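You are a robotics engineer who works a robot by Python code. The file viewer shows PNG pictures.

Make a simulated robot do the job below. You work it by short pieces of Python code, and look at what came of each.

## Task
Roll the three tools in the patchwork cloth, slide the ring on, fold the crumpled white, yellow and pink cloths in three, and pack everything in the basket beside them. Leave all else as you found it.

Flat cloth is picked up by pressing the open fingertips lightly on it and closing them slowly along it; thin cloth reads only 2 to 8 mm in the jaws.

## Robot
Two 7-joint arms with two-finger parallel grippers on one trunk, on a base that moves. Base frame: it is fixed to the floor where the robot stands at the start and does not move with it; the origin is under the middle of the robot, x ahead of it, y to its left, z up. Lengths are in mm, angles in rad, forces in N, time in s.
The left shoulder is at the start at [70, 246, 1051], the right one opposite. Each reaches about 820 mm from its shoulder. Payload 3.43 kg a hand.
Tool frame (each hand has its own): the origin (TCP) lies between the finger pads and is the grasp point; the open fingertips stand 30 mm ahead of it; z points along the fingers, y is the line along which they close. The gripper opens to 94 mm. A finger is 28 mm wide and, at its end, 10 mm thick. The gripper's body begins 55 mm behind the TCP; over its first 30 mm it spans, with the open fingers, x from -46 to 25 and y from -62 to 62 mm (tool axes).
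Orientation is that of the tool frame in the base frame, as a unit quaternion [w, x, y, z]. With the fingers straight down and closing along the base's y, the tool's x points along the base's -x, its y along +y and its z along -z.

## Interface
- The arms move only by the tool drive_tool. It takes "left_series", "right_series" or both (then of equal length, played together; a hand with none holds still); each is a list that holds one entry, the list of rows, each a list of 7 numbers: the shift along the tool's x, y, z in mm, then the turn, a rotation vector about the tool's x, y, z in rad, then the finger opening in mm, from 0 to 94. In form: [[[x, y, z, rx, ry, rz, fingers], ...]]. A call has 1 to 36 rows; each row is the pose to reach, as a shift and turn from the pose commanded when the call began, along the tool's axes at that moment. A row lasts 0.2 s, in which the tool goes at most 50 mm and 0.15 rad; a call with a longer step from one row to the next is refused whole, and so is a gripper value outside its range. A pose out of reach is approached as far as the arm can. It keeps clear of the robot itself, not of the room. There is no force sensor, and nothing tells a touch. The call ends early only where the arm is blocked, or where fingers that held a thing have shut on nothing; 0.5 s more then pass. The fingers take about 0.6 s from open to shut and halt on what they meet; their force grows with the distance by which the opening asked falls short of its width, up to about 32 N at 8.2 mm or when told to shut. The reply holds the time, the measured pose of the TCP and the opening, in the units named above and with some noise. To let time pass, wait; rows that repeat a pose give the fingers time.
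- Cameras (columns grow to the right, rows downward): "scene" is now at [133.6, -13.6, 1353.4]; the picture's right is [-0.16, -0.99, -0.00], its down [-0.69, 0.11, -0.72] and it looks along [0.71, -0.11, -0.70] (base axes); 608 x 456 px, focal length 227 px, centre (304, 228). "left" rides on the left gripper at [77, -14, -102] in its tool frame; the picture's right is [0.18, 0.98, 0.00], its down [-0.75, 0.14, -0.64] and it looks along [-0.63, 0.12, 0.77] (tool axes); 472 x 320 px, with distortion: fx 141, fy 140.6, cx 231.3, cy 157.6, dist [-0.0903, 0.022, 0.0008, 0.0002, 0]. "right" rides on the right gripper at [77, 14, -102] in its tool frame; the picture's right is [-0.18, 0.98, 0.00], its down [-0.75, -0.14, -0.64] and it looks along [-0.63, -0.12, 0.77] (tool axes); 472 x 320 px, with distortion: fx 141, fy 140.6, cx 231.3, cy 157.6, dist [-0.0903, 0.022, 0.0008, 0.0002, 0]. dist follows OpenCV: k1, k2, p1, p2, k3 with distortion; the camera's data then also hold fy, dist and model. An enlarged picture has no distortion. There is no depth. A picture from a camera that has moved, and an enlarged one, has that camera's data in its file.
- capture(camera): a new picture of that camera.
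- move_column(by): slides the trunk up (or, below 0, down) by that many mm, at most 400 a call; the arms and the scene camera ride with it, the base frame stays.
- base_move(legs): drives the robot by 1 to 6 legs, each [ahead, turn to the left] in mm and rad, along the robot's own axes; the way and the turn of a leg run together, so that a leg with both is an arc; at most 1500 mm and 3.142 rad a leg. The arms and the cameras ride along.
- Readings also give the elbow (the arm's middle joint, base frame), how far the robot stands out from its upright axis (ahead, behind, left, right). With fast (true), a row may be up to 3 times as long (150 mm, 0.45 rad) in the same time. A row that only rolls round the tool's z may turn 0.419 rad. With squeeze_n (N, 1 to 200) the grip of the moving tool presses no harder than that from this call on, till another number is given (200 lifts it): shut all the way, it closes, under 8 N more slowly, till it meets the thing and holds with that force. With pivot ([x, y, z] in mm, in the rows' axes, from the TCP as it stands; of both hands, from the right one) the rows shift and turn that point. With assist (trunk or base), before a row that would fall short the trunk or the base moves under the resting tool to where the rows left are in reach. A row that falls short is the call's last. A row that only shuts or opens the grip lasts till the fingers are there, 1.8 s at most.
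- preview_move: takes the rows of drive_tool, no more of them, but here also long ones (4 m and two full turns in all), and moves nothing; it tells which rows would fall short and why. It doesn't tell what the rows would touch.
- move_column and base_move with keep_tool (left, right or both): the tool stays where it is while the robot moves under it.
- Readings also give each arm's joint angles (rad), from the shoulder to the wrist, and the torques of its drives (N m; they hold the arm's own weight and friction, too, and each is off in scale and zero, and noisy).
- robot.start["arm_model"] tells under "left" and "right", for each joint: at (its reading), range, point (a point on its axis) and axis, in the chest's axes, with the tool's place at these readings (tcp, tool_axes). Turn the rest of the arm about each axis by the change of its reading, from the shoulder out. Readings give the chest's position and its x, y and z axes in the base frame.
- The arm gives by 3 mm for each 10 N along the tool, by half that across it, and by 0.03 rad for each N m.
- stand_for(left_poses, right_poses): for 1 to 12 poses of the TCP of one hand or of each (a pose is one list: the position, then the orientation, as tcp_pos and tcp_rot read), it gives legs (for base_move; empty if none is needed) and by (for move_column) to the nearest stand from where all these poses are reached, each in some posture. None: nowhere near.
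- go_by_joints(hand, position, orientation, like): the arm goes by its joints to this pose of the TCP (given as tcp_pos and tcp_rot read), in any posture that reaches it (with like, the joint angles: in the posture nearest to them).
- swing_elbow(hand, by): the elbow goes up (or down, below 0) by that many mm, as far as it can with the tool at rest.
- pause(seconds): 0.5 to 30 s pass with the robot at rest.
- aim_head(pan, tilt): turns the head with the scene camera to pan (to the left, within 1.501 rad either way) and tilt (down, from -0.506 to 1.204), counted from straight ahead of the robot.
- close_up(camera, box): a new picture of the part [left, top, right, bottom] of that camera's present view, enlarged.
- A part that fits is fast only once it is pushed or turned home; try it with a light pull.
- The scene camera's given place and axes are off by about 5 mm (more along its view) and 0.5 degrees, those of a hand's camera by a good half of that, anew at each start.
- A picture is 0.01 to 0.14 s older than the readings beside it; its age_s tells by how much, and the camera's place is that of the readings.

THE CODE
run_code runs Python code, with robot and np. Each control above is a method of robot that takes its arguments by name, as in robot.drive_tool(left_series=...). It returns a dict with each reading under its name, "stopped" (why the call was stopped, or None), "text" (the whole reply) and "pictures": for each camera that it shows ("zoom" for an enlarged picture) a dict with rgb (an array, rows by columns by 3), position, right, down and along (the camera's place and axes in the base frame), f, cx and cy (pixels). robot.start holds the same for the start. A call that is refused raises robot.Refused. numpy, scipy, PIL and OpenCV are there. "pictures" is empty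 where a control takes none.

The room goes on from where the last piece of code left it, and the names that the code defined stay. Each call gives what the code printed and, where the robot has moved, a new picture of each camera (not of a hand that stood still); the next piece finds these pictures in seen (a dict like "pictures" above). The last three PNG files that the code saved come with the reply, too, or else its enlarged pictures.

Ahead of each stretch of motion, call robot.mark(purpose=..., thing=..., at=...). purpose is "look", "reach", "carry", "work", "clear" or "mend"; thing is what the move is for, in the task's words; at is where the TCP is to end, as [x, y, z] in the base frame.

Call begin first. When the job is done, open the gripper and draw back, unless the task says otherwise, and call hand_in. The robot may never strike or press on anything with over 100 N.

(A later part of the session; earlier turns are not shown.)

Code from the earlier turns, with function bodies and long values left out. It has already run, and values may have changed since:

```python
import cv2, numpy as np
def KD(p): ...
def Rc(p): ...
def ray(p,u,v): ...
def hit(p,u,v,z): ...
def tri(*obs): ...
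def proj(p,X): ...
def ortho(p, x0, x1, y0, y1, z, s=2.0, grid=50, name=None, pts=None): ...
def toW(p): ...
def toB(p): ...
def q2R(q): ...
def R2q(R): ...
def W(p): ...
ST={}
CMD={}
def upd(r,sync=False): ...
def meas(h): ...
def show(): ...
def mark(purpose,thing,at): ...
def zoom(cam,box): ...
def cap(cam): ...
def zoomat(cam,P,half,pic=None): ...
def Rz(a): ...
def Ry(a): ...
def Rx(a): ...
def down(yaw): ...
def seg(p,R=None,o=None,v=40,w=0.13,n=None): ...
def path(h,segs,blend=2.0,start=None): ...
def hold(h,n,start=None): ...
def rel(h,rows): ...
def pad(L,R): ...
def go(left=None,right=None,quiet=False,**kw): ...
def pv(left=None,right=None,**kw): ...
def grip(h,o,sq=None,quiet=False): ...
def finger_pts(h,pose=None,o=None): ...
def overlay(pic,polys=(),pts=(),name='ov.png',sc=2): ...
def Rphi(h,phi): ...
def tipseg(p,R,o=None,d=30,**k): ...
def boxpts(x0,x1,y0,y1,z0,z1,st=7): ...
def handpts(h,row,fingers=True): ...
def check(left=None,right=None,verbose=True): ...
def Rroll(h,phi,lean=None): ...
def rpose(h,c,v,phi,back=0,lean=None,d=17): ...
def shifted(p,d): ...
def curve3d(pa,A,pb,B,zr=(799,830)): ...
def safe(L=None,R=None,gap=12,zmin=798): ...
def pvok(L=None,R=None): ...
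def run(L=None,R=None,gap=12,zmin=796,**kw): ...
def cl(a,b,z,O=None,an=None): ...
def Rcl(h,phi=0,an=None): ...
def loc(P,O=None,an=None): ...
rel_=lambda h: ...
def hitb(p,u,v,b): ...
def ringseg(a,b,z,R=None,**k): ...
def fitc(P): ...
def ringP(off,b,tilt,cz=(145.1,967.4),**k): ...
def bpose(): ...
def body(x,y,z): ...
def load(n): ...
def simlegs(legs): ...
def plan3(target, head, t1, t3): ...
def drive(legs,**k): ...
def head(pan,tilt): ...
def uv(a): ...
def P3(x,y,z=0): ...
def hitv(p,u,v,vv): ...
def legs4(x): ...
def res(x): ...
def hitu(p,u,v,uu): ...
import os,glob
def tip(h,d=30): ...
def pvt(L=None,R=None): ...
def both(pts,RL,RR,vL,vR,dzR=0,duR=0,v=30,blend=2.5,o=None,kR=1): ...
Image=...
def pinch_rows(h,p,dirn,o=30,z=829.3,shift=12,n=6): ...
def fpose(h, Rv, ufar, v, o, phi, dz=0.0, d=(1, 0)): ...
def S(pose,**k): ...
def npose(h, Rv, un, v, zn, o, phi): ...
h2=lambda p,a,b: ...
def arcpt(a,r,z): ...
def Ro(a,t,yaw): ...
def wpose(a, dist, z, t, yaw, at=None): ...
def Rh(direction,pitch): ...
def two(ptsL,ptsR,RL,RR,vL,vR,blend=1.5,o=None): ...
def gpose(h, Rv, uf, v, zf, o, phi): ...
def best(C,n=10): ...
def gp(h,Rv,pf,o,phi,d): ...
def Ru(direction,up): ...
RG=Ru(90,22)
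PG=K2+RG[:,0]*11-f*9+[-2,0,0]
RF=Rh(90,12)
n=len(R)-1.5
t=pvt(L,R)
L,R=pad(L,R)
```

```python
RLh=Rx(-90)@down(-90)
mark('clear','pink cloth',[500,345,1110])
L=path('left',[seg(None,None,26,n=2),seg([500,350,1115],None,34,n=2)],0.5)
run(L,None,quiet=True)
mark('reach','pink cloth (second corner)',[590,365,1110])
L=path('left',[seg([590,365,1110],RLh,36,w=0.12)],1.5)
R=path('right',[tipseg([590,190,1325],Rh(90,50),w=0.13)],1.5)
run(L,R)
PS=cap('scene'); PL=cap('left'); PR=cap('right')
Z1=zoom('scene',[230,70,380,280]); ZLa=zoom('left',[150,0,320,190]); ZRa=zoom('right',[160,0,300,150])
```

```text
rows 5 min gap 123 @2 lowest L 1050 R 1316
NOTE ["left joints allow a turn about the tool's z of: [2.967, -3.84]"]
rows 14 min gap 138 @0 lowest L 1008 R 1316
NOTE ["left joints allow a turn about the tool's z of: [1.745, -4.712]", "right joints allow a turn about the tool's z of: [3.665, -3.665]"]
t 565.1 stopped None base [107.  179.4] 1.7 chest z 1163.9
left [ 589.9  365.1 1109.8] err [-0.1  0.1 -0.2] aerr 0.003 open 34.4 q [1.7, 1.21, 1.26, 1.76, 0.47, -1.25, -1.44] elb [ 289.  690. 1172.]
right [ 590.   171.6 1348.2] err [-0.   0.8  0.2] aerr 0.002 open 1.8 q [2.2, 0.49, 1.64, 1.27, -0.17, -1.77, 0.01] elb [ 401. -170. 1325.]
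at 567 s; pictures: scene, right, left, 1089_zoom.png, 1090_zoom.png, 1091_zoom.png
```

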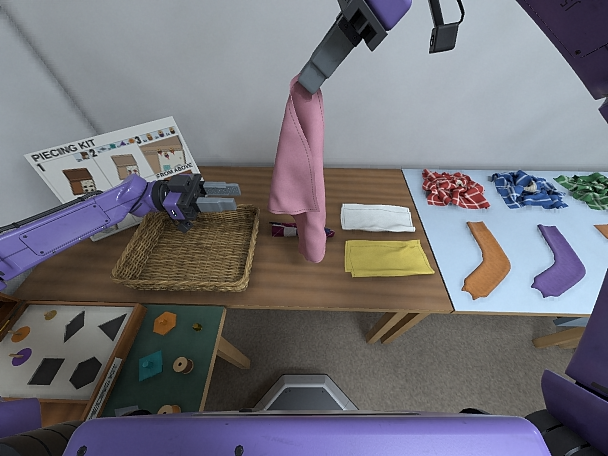

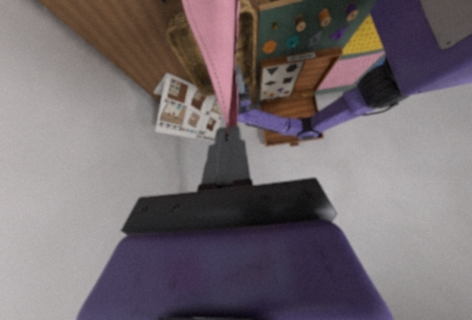

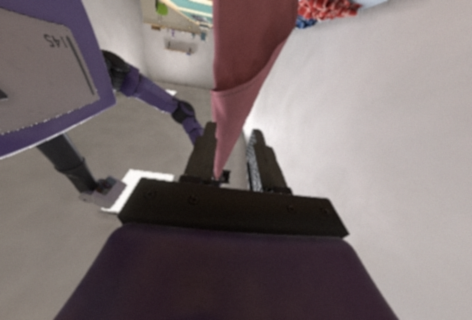

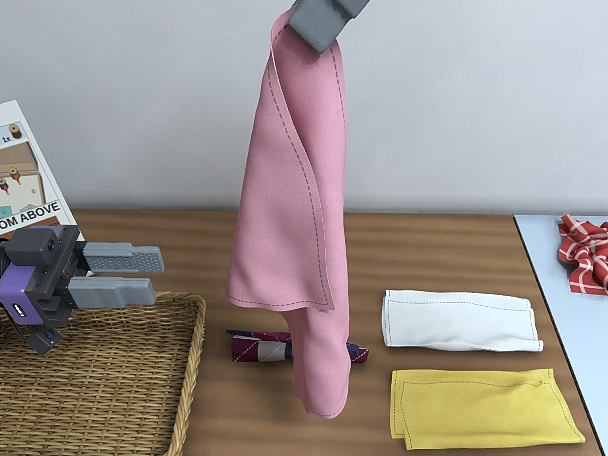

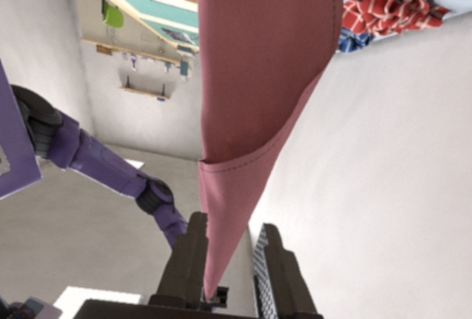

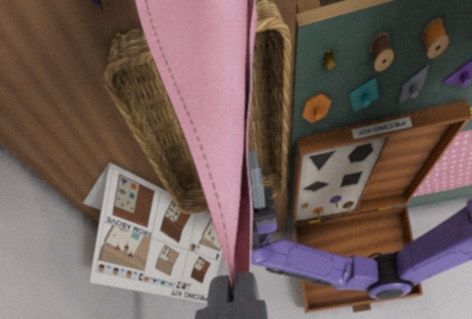

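```python
def Rl(direction,pitch): return Rz(direction+90)@Rx(pitch)@RLh   # left hand, camera below
print(Rl(-50,15)[:,2],Rl(-50,15)[:,0])
mark('reach','pink cloth (second corner)',[545,295,1120])
R=path('right',[tipseg([590,170,1325],Rh(30,50),w=0.145),tipseg([590,160,1325],Rh(-35,50),w=0.145)],1.5)
L=path('left',[seg([540,300,1120],Rl(-52,12),34,n=len(R)-2)],1.5)
print(pvt(L,R)[:200]); run(L,R)
PS=cap('scene'); PL=cap('left'); PR=cap('right')
Z1=zoom('scene',[250,130,380,260]); ZLa=zoom('left',[150,20,320,190])
```

```text
[ 0.6 -0.7 -0.3] [-0.2  0.2 -1. ]
every row is in reach
rows 17 min gap 177 @16 lowest L 1009 R 1316
NOTE ["left joints allow a turn about the tool's z of: [2.967, -5.585]", "right joints allow a turn about the tool's z of: [0.873, -5.934]"]
t 570.5 stopped None base [107.  179.4] 1.7 chest z 1163.7
left [ 539.8  300.3 1119.7] err [-0.2  0.3 -0.3] aerr 0.004 open 34.4 q [2.84, 1.16, 0.24, 2.49, -1.03, 0.19, -0.44] elb [ 224.  690. 1271.]
right [ 574.1  171.7 1348.3] err [-0.1  0.6  0.3] aerr 0.004 open 1.8 q [2.78, -0.0, 1.06, 1.27, -0.3, -2.09, 2.26] elb [ 296.  -36. 1430.]
at 571 s; pictures: scene, right, left, 1099_zoom.png, 1100_zoom.png
```

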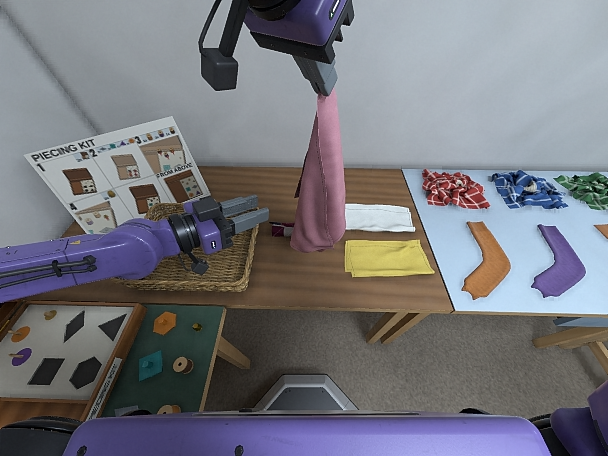

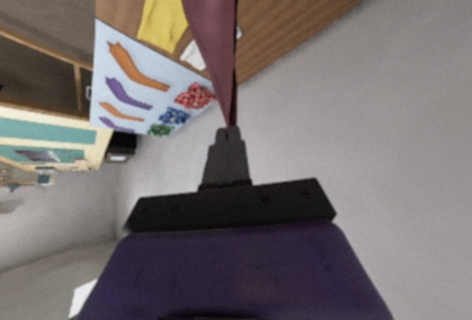

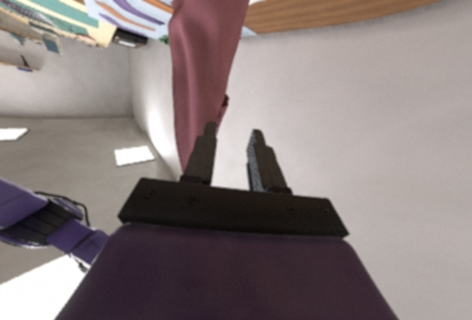

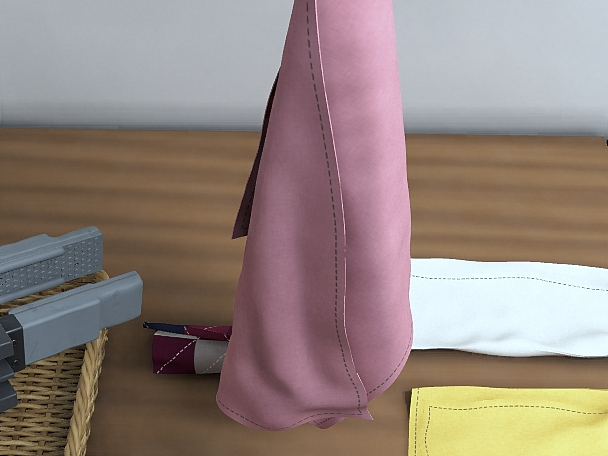

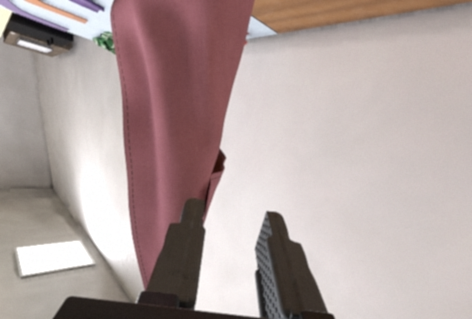

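```python
ZLb=zoom('left',[200,85,250,135]); Z2=zoom('scene',[280,150,330,205])
for u in (580,600,620,640,660):
    X=hitu(Z1,231,239,u); print(X.round(),proj(ZLb,X).round())
```

```text
[ 580.  212. 1118.] [[169. 231.]]
[ 600.  214. 1098.] [[251. 153.]]
[ 620.  215. 1079.] [[330.  77.]]
[ 640.  217. 1059.] [[408.   3.]]
[ 660.  219. 1040.] [[483. -70.]]
at 571 s; pictures: 1102_zoom.png, 1103_zoom.png
```

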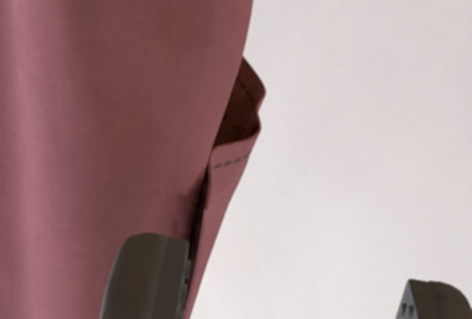

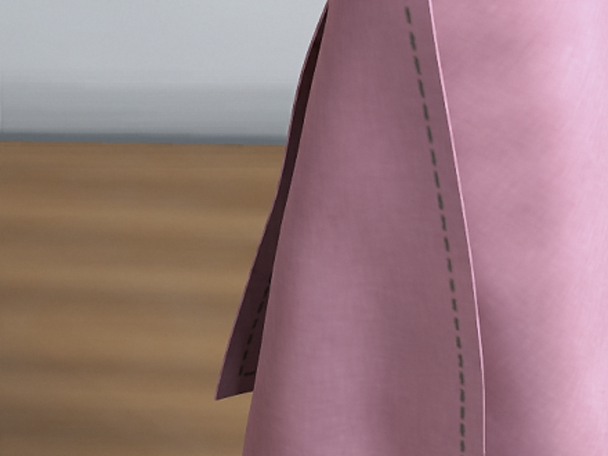

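```python
K3,e=tri((Z2,216,400),(ZLb,212,150)); print(K3,e)
RG=Rl(-48,12); f=RG[:,2]; m=np.array([-np.sin(np.radians(48)),-np.cos(np.radians(48)),0])
PG=K3-RG[:,0]*11-m*9+f*(20-30)
mark('reach','pink cloth (second corner)',PG)
L=path('left',[seg(PG-f*45,RG,32,v=22),seg(PG-f*20,v=10)],1.2)
run(L,None,quiet=True)
PS=cap('scene'); PL=cap('left'); ZLb=zoom('left',[190,100,280,161]); Z2=zoomat('scene',K3,25,PS)
```

```text
[ 593.2  211.1 1100.8] [3.1 3.1]
rows 6 min gap 161 @5 lowest L 1036 R 1316
NOTE ["left joints allow a turn about the tool's z of: [3.142, -5.934]"]
at 574 s; pictures: scene, left, 1108_zoom.png, 1109_zoom.png
```

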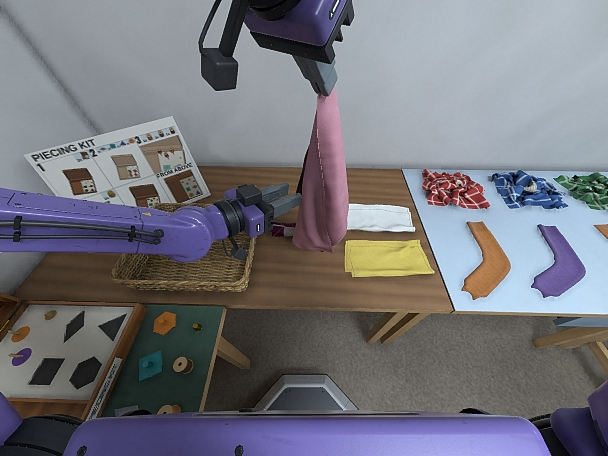

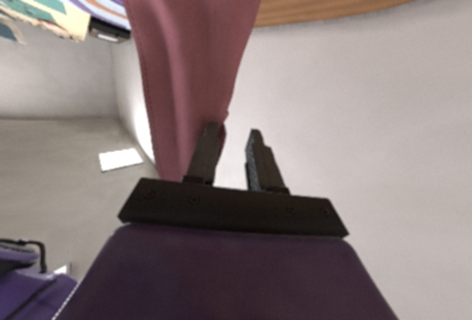

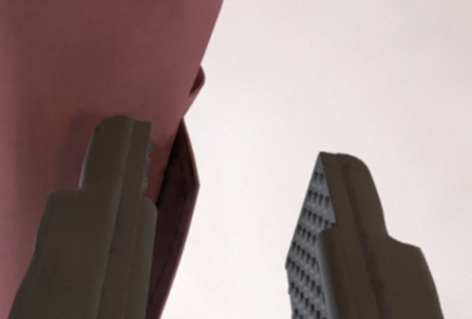

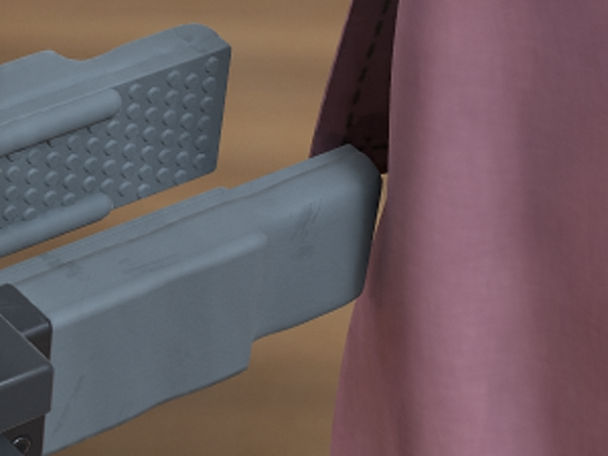

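```python
L=path('left',[seg(PG+m*7+f*3,v=8)],1)
run(L,None,quiet=True)
PS=cap('scene'); PL=cap('left'); ZLb=zoom('left',[190,100,280,161]); Z2=zoomat('scene',K3+f*10,25,PS)
```

```text
rows 4 min gap 156 @3 lowest L 1032 R 1316
NOTE ["left joints allow a turn about the tool's z of: [2.967, -6.109]"]
at 576 s; pictures: scene, left, 1115_zoom.png, 1116_zoom.png
```

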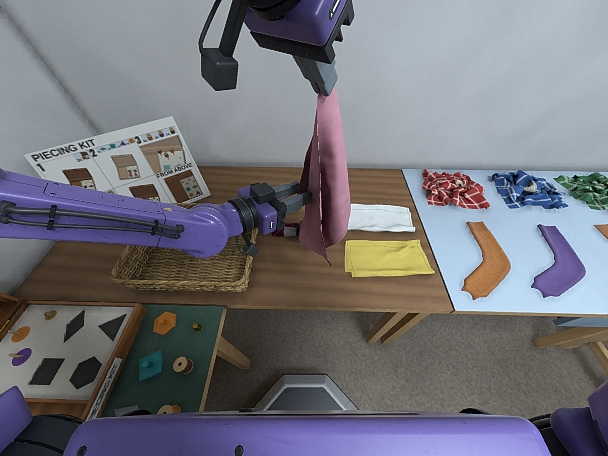

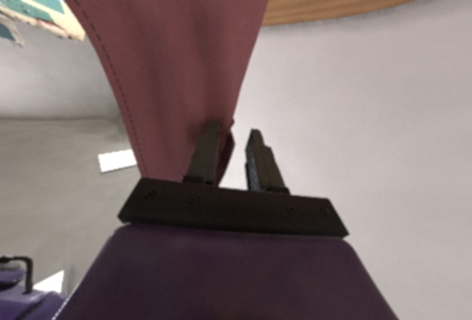

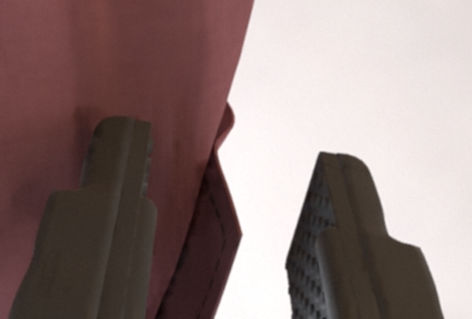

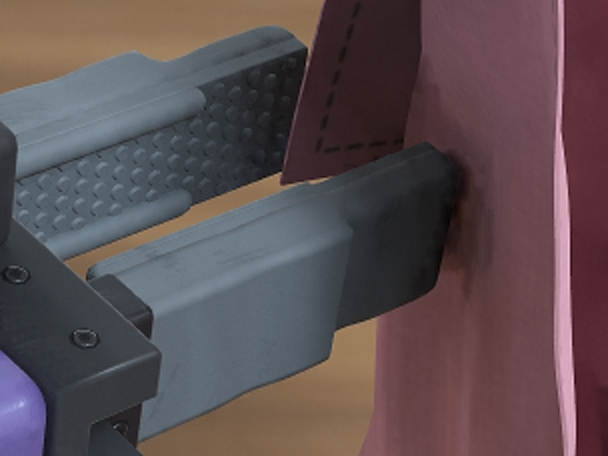

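```python
X,e=tri((Z2,281,184),(ZLb,241,233)); p,R=meas('left'); print(X,e,'tool',R.T@(X-p))
X2,e=tri((Z2,318,150),(ZLb,226,234)); print('stitch tool',R.T@(X2-p),e)
X3,e=tri((Z2,283,170),(ZLb,322,153)); print('far tip',R.T@(X3-p),e)
```

```text
[ 602.5  208.5 1109. ] [1.7 1.7] tool [ 1.7  3.2 12.8]
stitch tool [-4.1  1.8 19.9] [1.3 1.3]
far tip [13.4 17.9 27.9] [1.5 1.5]
at 576 s; pictures: none, as the robot has not moved
```

```python
p0=CMD['left'][0]
L=path('left',[seg(p0-RG[:,0]*8+m*1+f*1,None,24,n=1.5),seg(p0-RG[:,0]*8+m*6+f*1,None,0,n=3)],0.5)
run(L,None,squeeze_n=25)
PS=cap('scene'); PL=cap('left'); ZLb=zoom('left',[190,100,280,161]); Z2=zoomat('scene',K3+f*10,25,PS)
```

```text
rows 5 min gap 147 @4 lowest L 1035 R 1316
NOTE ["left joints allow a turn about the tool's z of: [2.793, -6.109]"]
t 578.0 stopped None base [107.  179.4] 1.7 chest z 1163.7
left [ 588.4  210.2 1120.3] err [-0.5  0.3 -0.3] aerr 0.003 open 1.8 q [2.59, 0.55, 0.54, 2.32, -0.73, 0.64, -0.52] elb [ 319.  569. 1367.]
right [ 574.4  171.4 1348.3] err [0.1 0.4 0.3] aerr 0.006 open 1.8 q [2.78, -0.0, 1.06, 1.27, -0.3, -2.09, 2.26] elb [ 296.  -37. 1430.]
at 579 s; pictures: scene, left, 1122_zoom.png, 1123_zoom.png
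```

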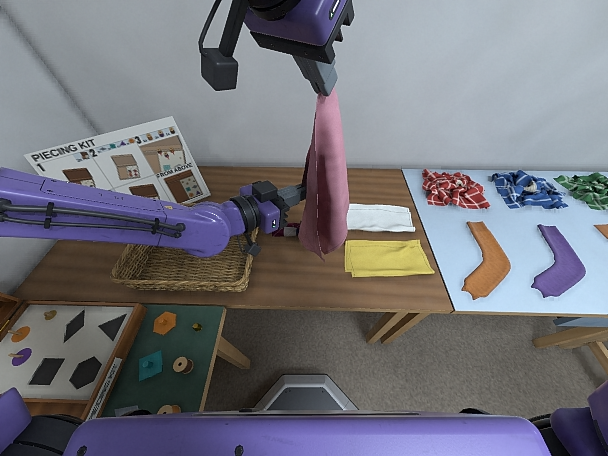

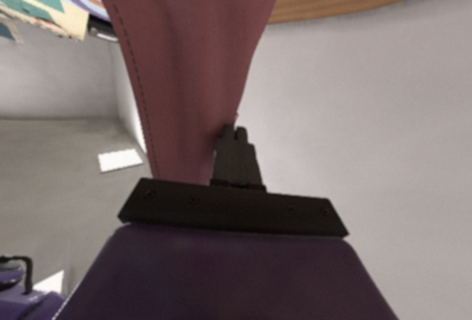

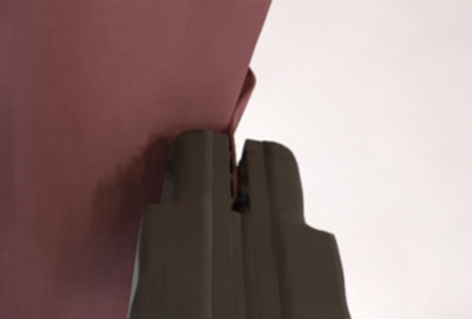

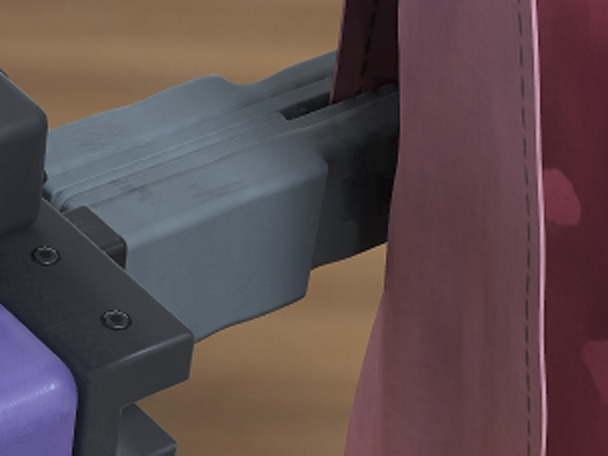

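```python
mark('work','pink cloth (spread open)',[490,319,1255])
R=path('right',[tipseg([545,130,1290],Rh(30,55),w=0.145),tipseg([490,102,1230],Rh(90,58),w=0.145)],1.5)
n=len(R)-1.5
L=path('left',[tipseg([560,260,1140],Rl(-72,45),n=n*0.52),tipseg([490,319,1222],down(-90),n=n*0.48)],1.5)
L,R=pad(L,R)
print([round(np.linalg.norm((a[0]+a[1][:,2]*22)-(b[0]+b[1][:,2]*22))) for a,b in zip(L,R)])
t=pvt(L,R); print(t[:250]); check(L,R)
if 'every' in t:
    run(L,R)
    PS=cap('scene'); PL=cap('left'); PR=cap('right'); Z1=zoom('scene',[150,150,430,360])
```

```text
[216, 211, 207, 204, 202, 201, 201, 203, 203, 198, 195, 194, 196, 201, 208, 217, 221]
every row is in reach
rows 17 min gap 140 @4 lowest L 1043 R 1223
rows 17 min gap 140 @4 lowest L 1043 R 1223
NOTE ["left joints allow a turn about the tool's z of: [4.014, -3.142]", "right joints allow a turn about the tool's z of: [3.316, -3.84]"]
t 583.3 stopped None base [107.  179.4] 1.7 chest z 1163.8
left [ 490.2  319.4 1252.3] err [0.2 0.4 0.3] aerr 0.003 open 1.8 q [2.74, 0.61, 1.04, 1.78, 0.03, -2.04, 0.04] elb [ 277.  573. 1390.]
right [ 489.8   86.2 1255.8] err [-0.2  0.1  0.4] aerr 0.004 open 1.8 q [2.05, 0.94, 1.8, 1.94, -0.27, -1.8, 0.22] elb [ 356. -279. 1260.]
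at 585 s; pictures: scene, right, left, 1131_zoom.png
```

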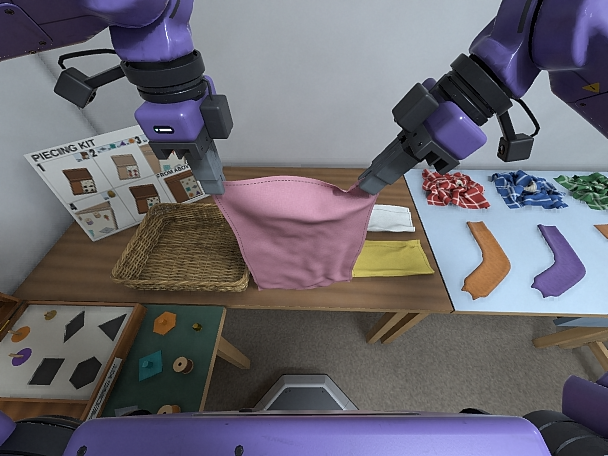

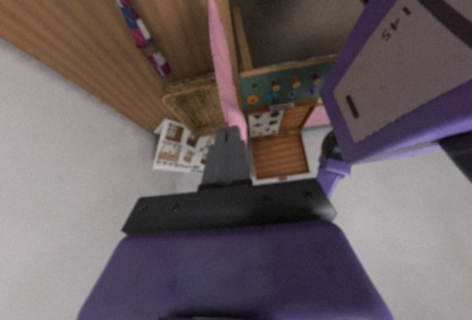

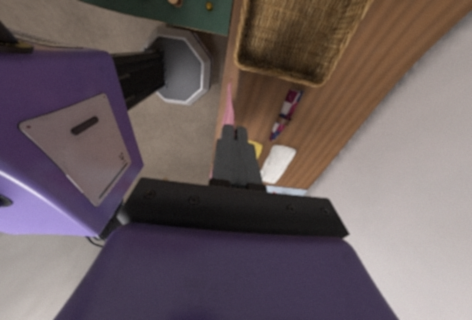

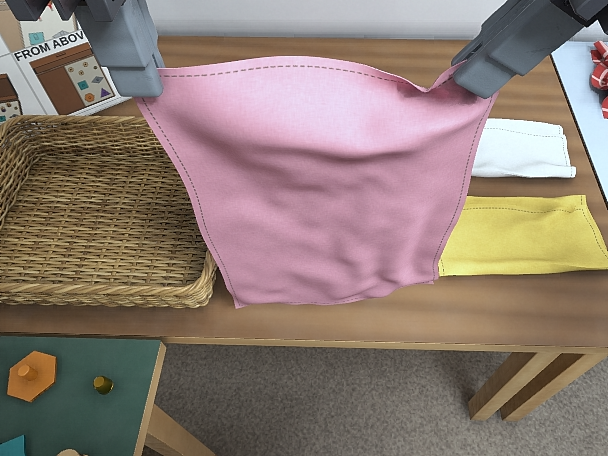

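```python
print('top',[hitu(Z1,a,b,490).round() for a,b in [(137,98),(160,68),(290,56),(390,72),(428,91),(455,68),(497,93)]])
print('bottom',[hitu(Z1,a,b,490).round() for a,b in [(235,308),(300,304),(370,297),(436,283)]])
print(tri((Z1,235,308),(PL,229,83)))
print('edge',[hit(Z1,a,b,800).round(1) for a,b in [(170,336),(350,341),(580,346)]])
Zr=load('1089_zoom')
print('roll',[hit(Zr,a,b,z).round() for a,b,z in [(232,362,803),(285,362,803),(365,362,803),(228,331,835),(368,347,825)]])
print('yellow',[hit(Zr,a,b,803).round() for a,b in [(391,371),(391,438),(407,449),(585,441),(553,369)]])
print('white',[hit(Zr,a,b,803).round() for a,b in [(385,291),(385,346),(543,351),(531,301)]])
Zq=load('1099_zoom'); print([hit(Zq,a,b,z).round() for a,b,z in [(153,373,803),(220,373,803)]])
print('basket',[hit(Z1,a,b,z).round() for a,b,z in [(205,300,885),(0,300,885),(20,120,885)]])
```

```text
top [array([ 490.,  331., 1208.]), array([ 490.,  307., 1237.]), array([ 490.,  218., 1249.]), array([ 490.,  151., 1237.]), array([ 490.,  123., 1220.]), array([ 490.,  109., 1241.]), array([ 490.,   75., 1220.])]
bottom [array([490., 320., 830.]), array([490., 233., 849.]), array([490., 144., 876.]), array([490.,  69., 920.])]
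(array([479.7, 305.3, 871.9]), array([8.8, 8.8]))
edge [array([460.9, 407.8, 800. ]), array([461. , 166.9, 800. ]), array([ 463. , -136.9,  800. ])]
roll [array([706., 309., 803.]), array([709., 222., 803.]), array([712.,  91., 803.]), array([746., 317., 835.]), array([727.,  88., 825.])]
yellow [array([696.,  50., 803.]), array([575.,  60., 803.]), array([558.,  39., 803.]), array([ 579., -222.,  803.]), array([ 707., -213.,  803.])]
white [array([876.,  46., 803.]), array([747.,  56., 803.]), array([ 744., -207.,  803.]), array([ 858., -216.,  803.])]
[array([708., 309., 803.]), array([710., 241., 803.])]
basket [array([476., 346., 885.]), array([469., 596., 885.]), array([771., 701., 885.])]
at 585 s; pictures: none, as the robot has not moved
```

```python
RLv=down(-90); RRp=Rh(90,60)
mark('work','pink cloth (lay down for first fold)',[706,320,1001])
L,R=both([(440,1205,0,25),(440,1150,0,25),(485,1132,0,18),(620,1050,8,26),(712,972,12,22)],RLv,RRp,320,95,dzR=5,blend=2)
print(pvt(L,R)[:200]); run(L,R)
PS=cap('scene'); PL=cap('left'); PR=cap('right')
Z1=zoom('scene',[225,200,385,320]); Za=zoom('scene',[243,290,283,320]); Zb=zoom('scene',[330,290,370,320])
```

```text
every row is in reach
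rows 21 min gap 179 @0 lowest L 970 R 968
NOTE ["left joints allow a turn about the tool's z of: [2.793, -4.189]", "right joints allow a turn about the tool's z of: [4.712, -2.618]"]
t 590.2 stopped None base [107.  179.4] 1.7 chest z 1163.5
left [ 705.8  319.7 1001. ] err [ 0.  -0.3 -0.3] aerr 0.004 open 1.8 q [1.98, 0.45, 1.06, 1.43, -0.92, -1.4, -0.32] elb [ 420.  536. 1258.]
right [ 706.6   80.6 1001.9] err [ 0.   0.6 -0.5] aerr 0.006 open 1.8 q [1.51, 0.74, 1.65, 1.52, -1.0, -1.3, -0.52] elb [ 419. -234. 1152.]
at 591 s; pictures: scene, right, left, 1139_zoom.png, 1140_zoom.png, 1141_zoom.png
```

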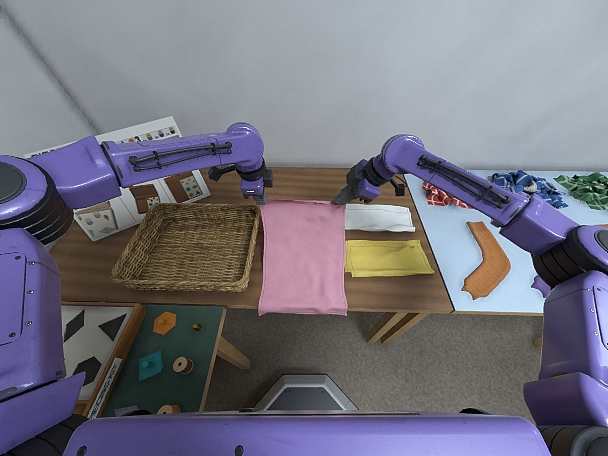

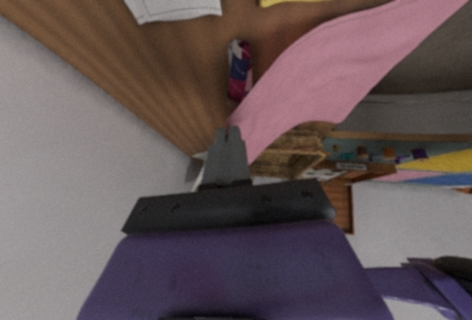

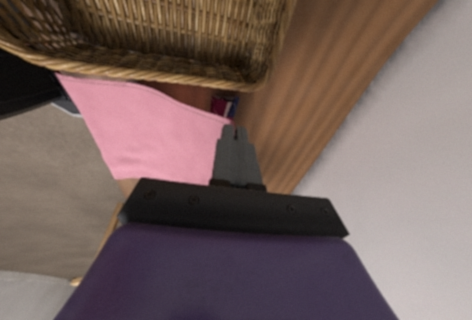

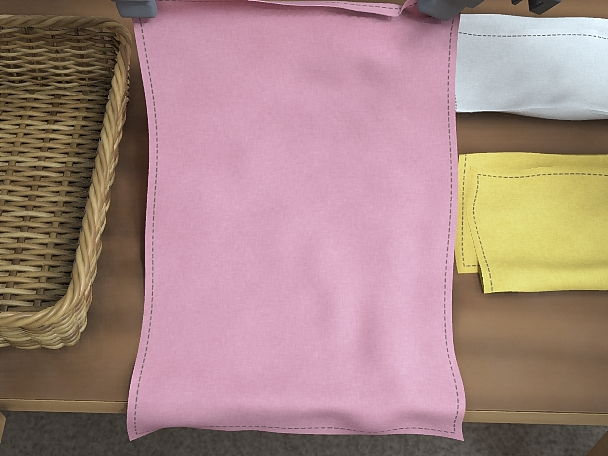

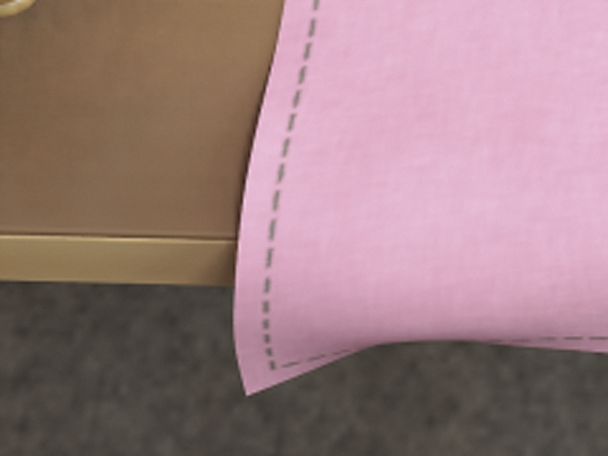

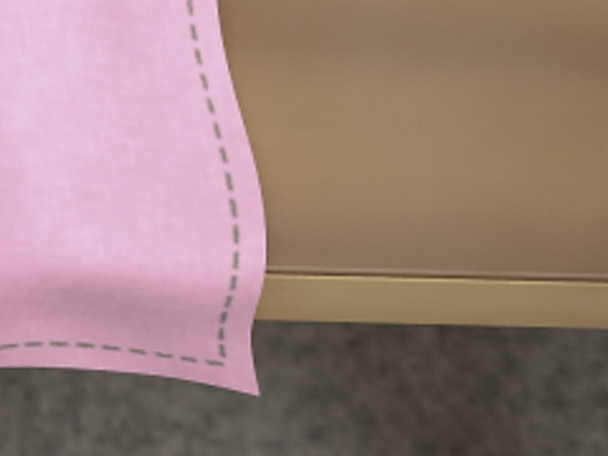

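```python
mark('work','pink cloth (first fold)',[580,320,841])
PLs=[(725,990,13,9),(725,990,13,9),(730,926,18,18),(700,908,22,14),(648,858,29,16),(596,816,35,13)]
PRs=[(724,995,13),(724,995,13),(730,931,18),(700,912,21),(648,862,26),(595,821,30)]
L,R=two(PLs,PRs,RLv,RRp,320,95,blend=1.2)
print(pvt(L,R)[:200]); run(L,R)
PS=cap('scene'); PL=cap('left'); PR=cap('right')
Z1=zoom('scene',[235,210,385,322]); ZLa=zoom('left',[150,85,310,193]); ZRa=zoom('right',[150,60,310,168])
O=ortho(PS,400,800,20,400,803,s=1.6,name='o1.png'); Image.fromarray(Z1['rgb']).save('z1.png'); Image.fromarray(np.hstack([ZLa['rgb'],ZRa['rgb']])).save('z2.png')
```

```text
every row is in reach
rows 21 min gap 184 @13 lowest L 810 R 810
NOTE ["left joints allow a turn about the tool's z of: [3.84, -2.793]", "right joints allow a turn about the tool's z of: [3.491, -3.84]", 'stopped in row 21 (left hand): the arm was blocked; the commanded pose is now the measured one']
t 595.7 stopped stopped in row 21 (left hand): the arm was blocked; the commanded pose is now the measured one base [107.  179.4] 1.7 chest z 1163.9
left [588.3 312.8 867.8] err [0. 0. 0.] aerr 0.000 open 1.8 q [1.89, 0.57, 0.82, 2.09, -1.98, -1.15, 0.5] elb [ 412.  570. 1226.]
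right [582.3  80.  845. ] err [0. 0. 0.] aerr 0.000 open 1.8 q [1.11, 1.03, 1.52, 2.08, -2.12, -0.73, -0.19] elb [ 343. -295. 1086.]
Traceback (most recent call last):
  File "code256", line 5, in <module>
    print(pvt(L,R)[:200]); run(L,R)
                           ~~~^^^^^
  File "code62", line 13, in run
    safe(L,R,gap,zmin); pvok(L,R); return go(left=L,right=R,**kw)
                                          ~~^^^^^^^^^^^^^^^^^^^^^
RuntimeError: stopped: stopped in row 21 (left hand): the arm was blocked; the commanded pose is now the measured one
at 596 s; pictures: scene, right, left
```

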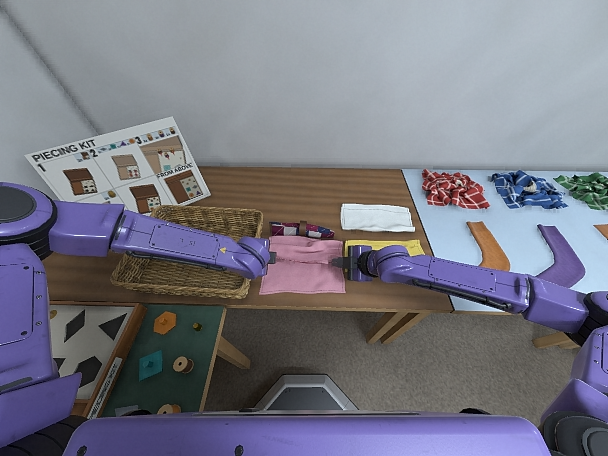

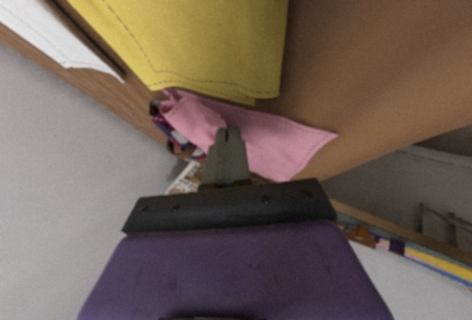

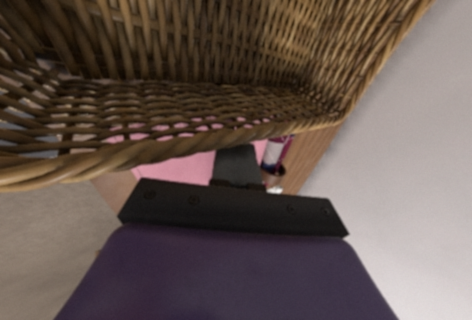

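```python
PS=cap('scene'); PL=cap('left'); PR=cap('right')
Z1=zoom('scene',[235,205,385,317]); Zb=zoom('scene',[95,185,285,327])
P0=load('1135_scene') if os.path.exists('pics/1135_scene.json') else None
print(sorted(f for f in os.listdir('pics') if f.startswith(('113','114')) and f.endswith('png')))
print(ST.get('left_torques') or [ (k,ST[k]) for k in ST if 'torque' in k])
```

```text
['1130_right.png', '1131_zoom.png', '1132_left.png', '1132_right.png', '1132_scene.png', '1136_scene.png', '1137_left.png', '1138_right.png', '1139_zoom.png', '1140_zoom.png', '1141_zoom.png', '1142_left.png', '1142_right.png', '1142_scene.png', '1146_left.png', '1146_right.png', '1146_scene.png', '1147_scene.png', '1148_left.png', '1149_right.png', '114_left.png', '114_right.png', '114_scene.png']
[('left_joint torques', [11.22, -0.55, 6.1, 1.01, -0.12, 0.23, 0.18]), ('right_joint torques', [12.24, 2.01, 7.73, 3.48, -0.27, 0.33, -0.01])]
at 596 s; pictures: 1150_zoom.png, 1151_zoom.png
```

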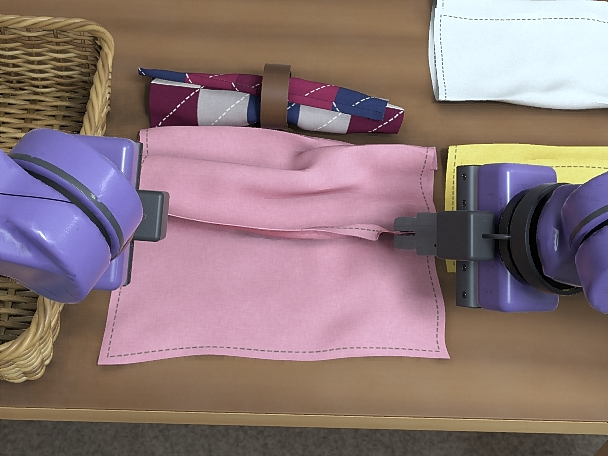

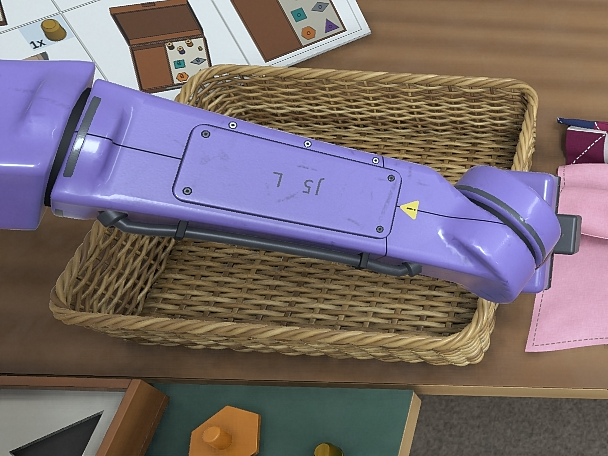

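```python
Pa=load('1136_scene')
A=Image.fromarray(Pa['rgb']).crop((95,185,285,315)).resize((950,650),Image.BICUBIC); B=Image.fromarray(PS['rgb']).crop((95,185,285,315)).resize((950,650),Image.BICUBIC)
im=Image.new('RGB',(950,1300)); im.paste(A,(0,0)); im.paste(B,(0,650)); im.save('cmp.png')
p,R=meas('left'); print(p,R.round(2))
H=handpts('left',(p,R,2)); M=H[(H[:,1]>335)]; print(M[:,2].min(), M[np.argsort(M[:,2])[:3]])
print('cam',PL['position'])
```

```text
[588.3 312.8 867.8] [[ 0.   0.8  0.5]
 [ 1.  -0.1  0. ]
 [ 0.   0.5 -0.8]]
882.42225429534 [[507.6 340.3 882.4]
 [513.4 339.9 886.1]
 [504.4 340.2 887.5]]
cam [525.1 389.1 949.8]
at 596 s; pictures: cmp.png
```

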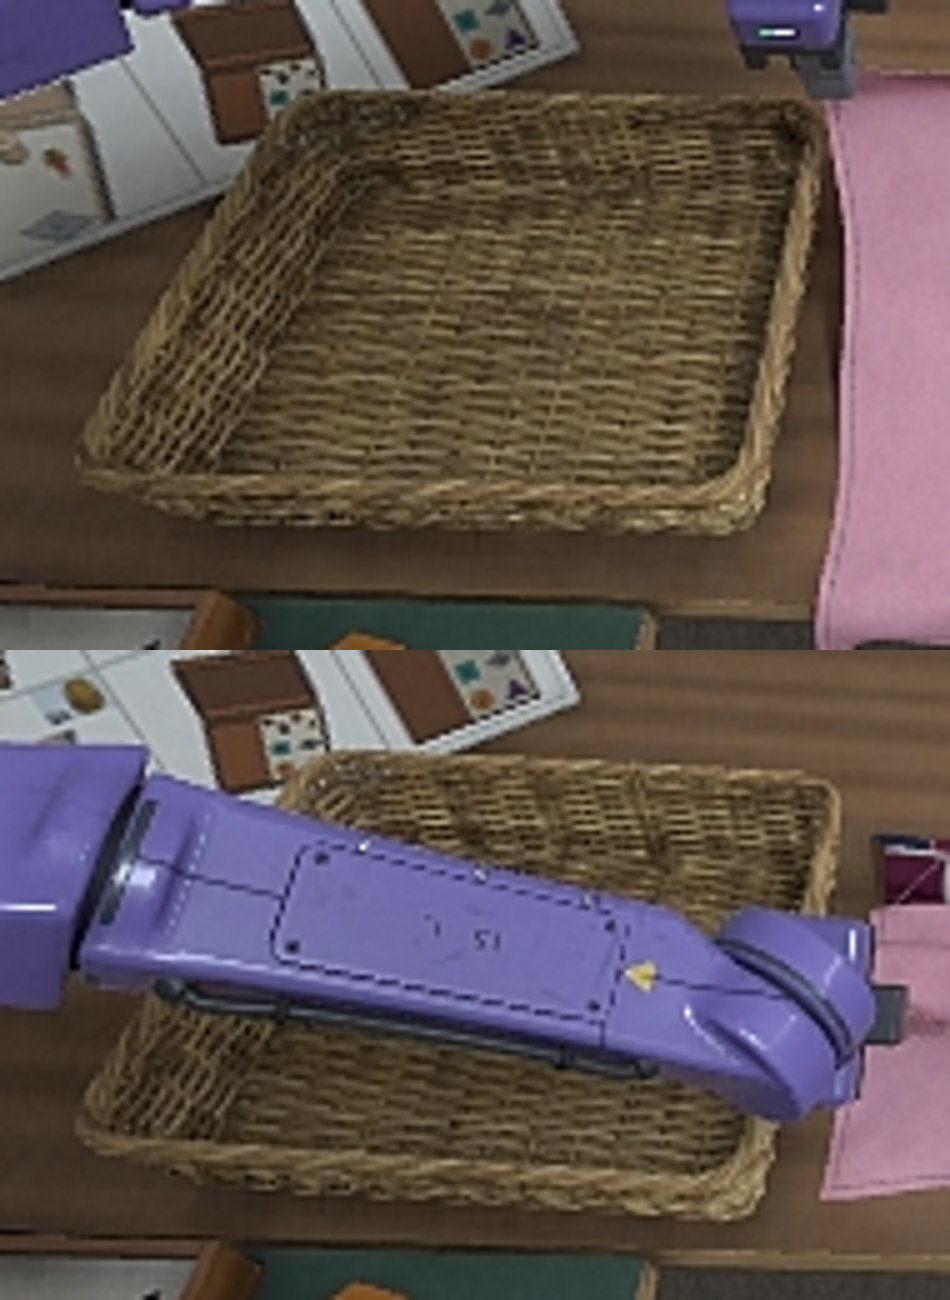

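```python
RLb=Rx(13)@down(-90)
BK=dict(v=333,u0=450,u1=785,z=890)
def basket_gap(rows):
    g=[]
    for r in rows:
        H=handpts('left',r); d=np.c_[np.maximum(0,np.maximum(BK['u0']-H[:,0],H[:,0]-BK['u1'])),np.maximum(0,BK['v']-H[:,1]),np.maximum(0,H[:,2]-BK['z'])]
        g.append(np.linalg.norm(d,axis=1).min())
    return np.round(g)
mark('mend','pink cloth (lay again)',[700,307,950])
PLs=[(610,885,24,14),(590,1010,12,34),(505,1200,0,38),(442,1200,0,25),(442,1148,0,22),(490,1135,0,16),(620,1008,8,26),(708,920,14,22)]
PRs=[(u,z+4,p) for u,z,p,_ in PLs]
L,R=two(PLs,PRs,RLb,RRp,314,91,blend=1.8)
print(basket_gap(L)[:8],basket_gap(L)[-4:]); print(pvt(L,R)[:200]); run(L,R)
PS=cap('scene'); PL=cap('left'); PR=cap('right')
Z1=zoom('scene',[225,200,385,320]); Za=zoom('scene',[243,290,283,320]); Zb=zoom('scene',[330,290,370,320])
```

```text
[  0.   5.   5.   5.  29.  62.  95. 129.] [63. 48. 36. 31.]
every row is in reach
rows 35 min gap 150 @11 lowest L 840 R 818
NOTE ["left joints allow a turn about the tool's z of: [2.967, -3.665]", "right joints allow a turn about the tool's z of: [5.061, -2.443]"]
t 603.5 stopped None base [107.  179.4] 1.7 chest z 1164.7
left [700.7 306.5 947.5] err [-0.2 -0.7 -0.9] aerr 0.013 open 1.8 q [1.9, 0.31, 1.01, 1.42, -1.1, -1.47, -0.08] elb [ 440.  497. 1240.]
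right [702.1  76.1 949. ] err [ 0.4  0.1 -0.2] aerr 0.005 open 1.8 q [1.43, 0.78, 1.61, 1.56, -1.13, -1.14, -0.59] elb [ 412. -242. 1133.]
at 605 s; pictures: scene, right, left, 1158_zoom.png, 1159_zoom.png, 1160_zoom.png
```

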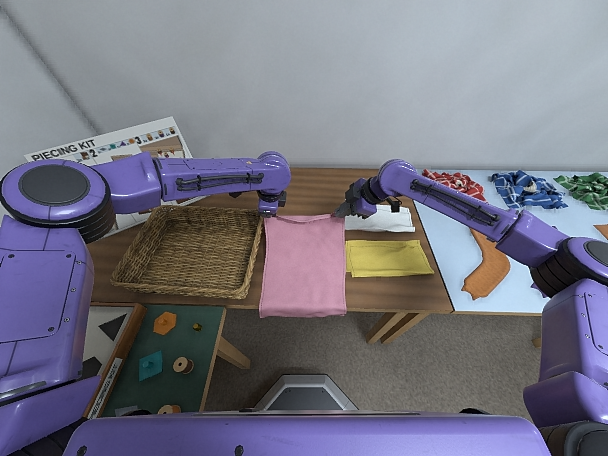

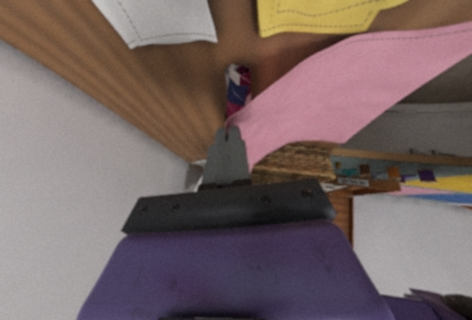

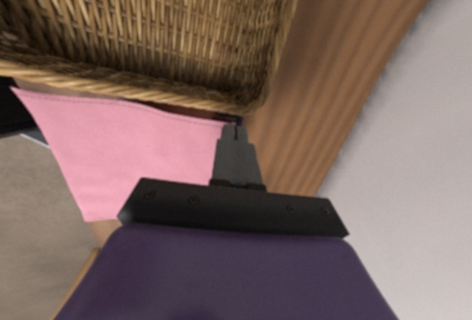

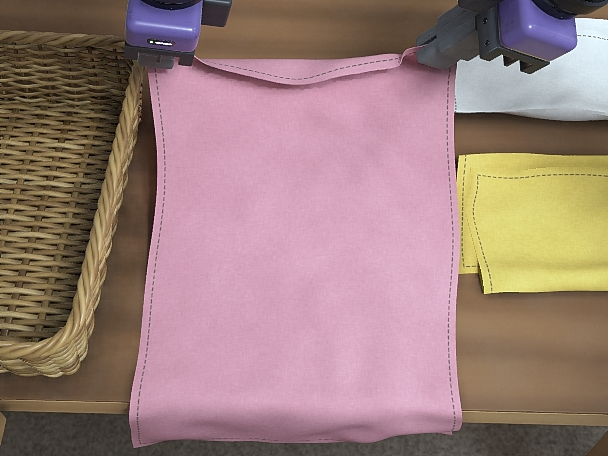

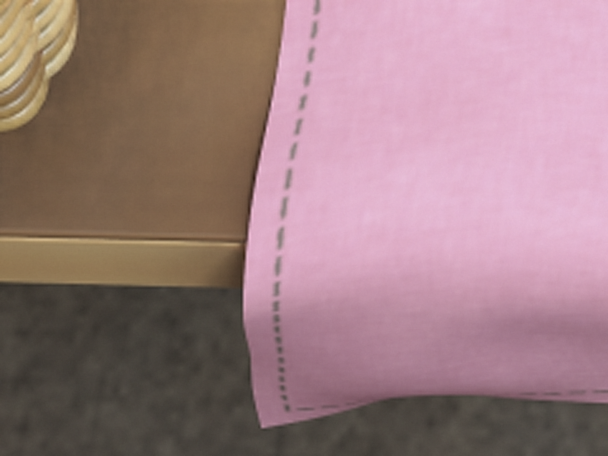

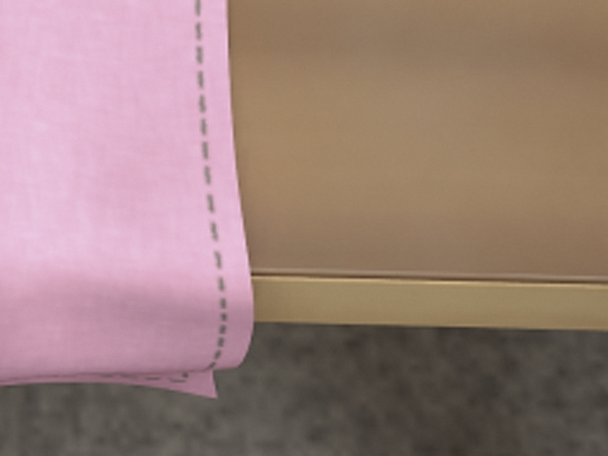

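```python
PLs=[(745,928,17,9)]; PRs=[(745,932,17)]
L,R=two(PLs,PRs,RLb,RRp,315,89,blend=1.2)
print(basket_gap(L)); run(L,R,quiet=True)
PS=cap('scene'); PL=cap('left'); PR=cap('right')
Z1=zoom('scene',[225,200,385,320]); Za=zoom('scene',[243,290,283,320]); Zb=zoom('scene',[330,290,370,320])
```

```text
[32. 33. 35. 36. 38. 38.]
rows 6 min gap 150 @0 lowest L 915 R 915
NOTE ["left joints allow a turn about the tool's z of: [2.967, -3.665]", "right joints allow a turn about the tool's z of: [4.887, -2.443]"]
at 607 s; pictures: scene, right, left, 1167_zoom.png, 1168_zoom.png, 1169_zoom.png
```

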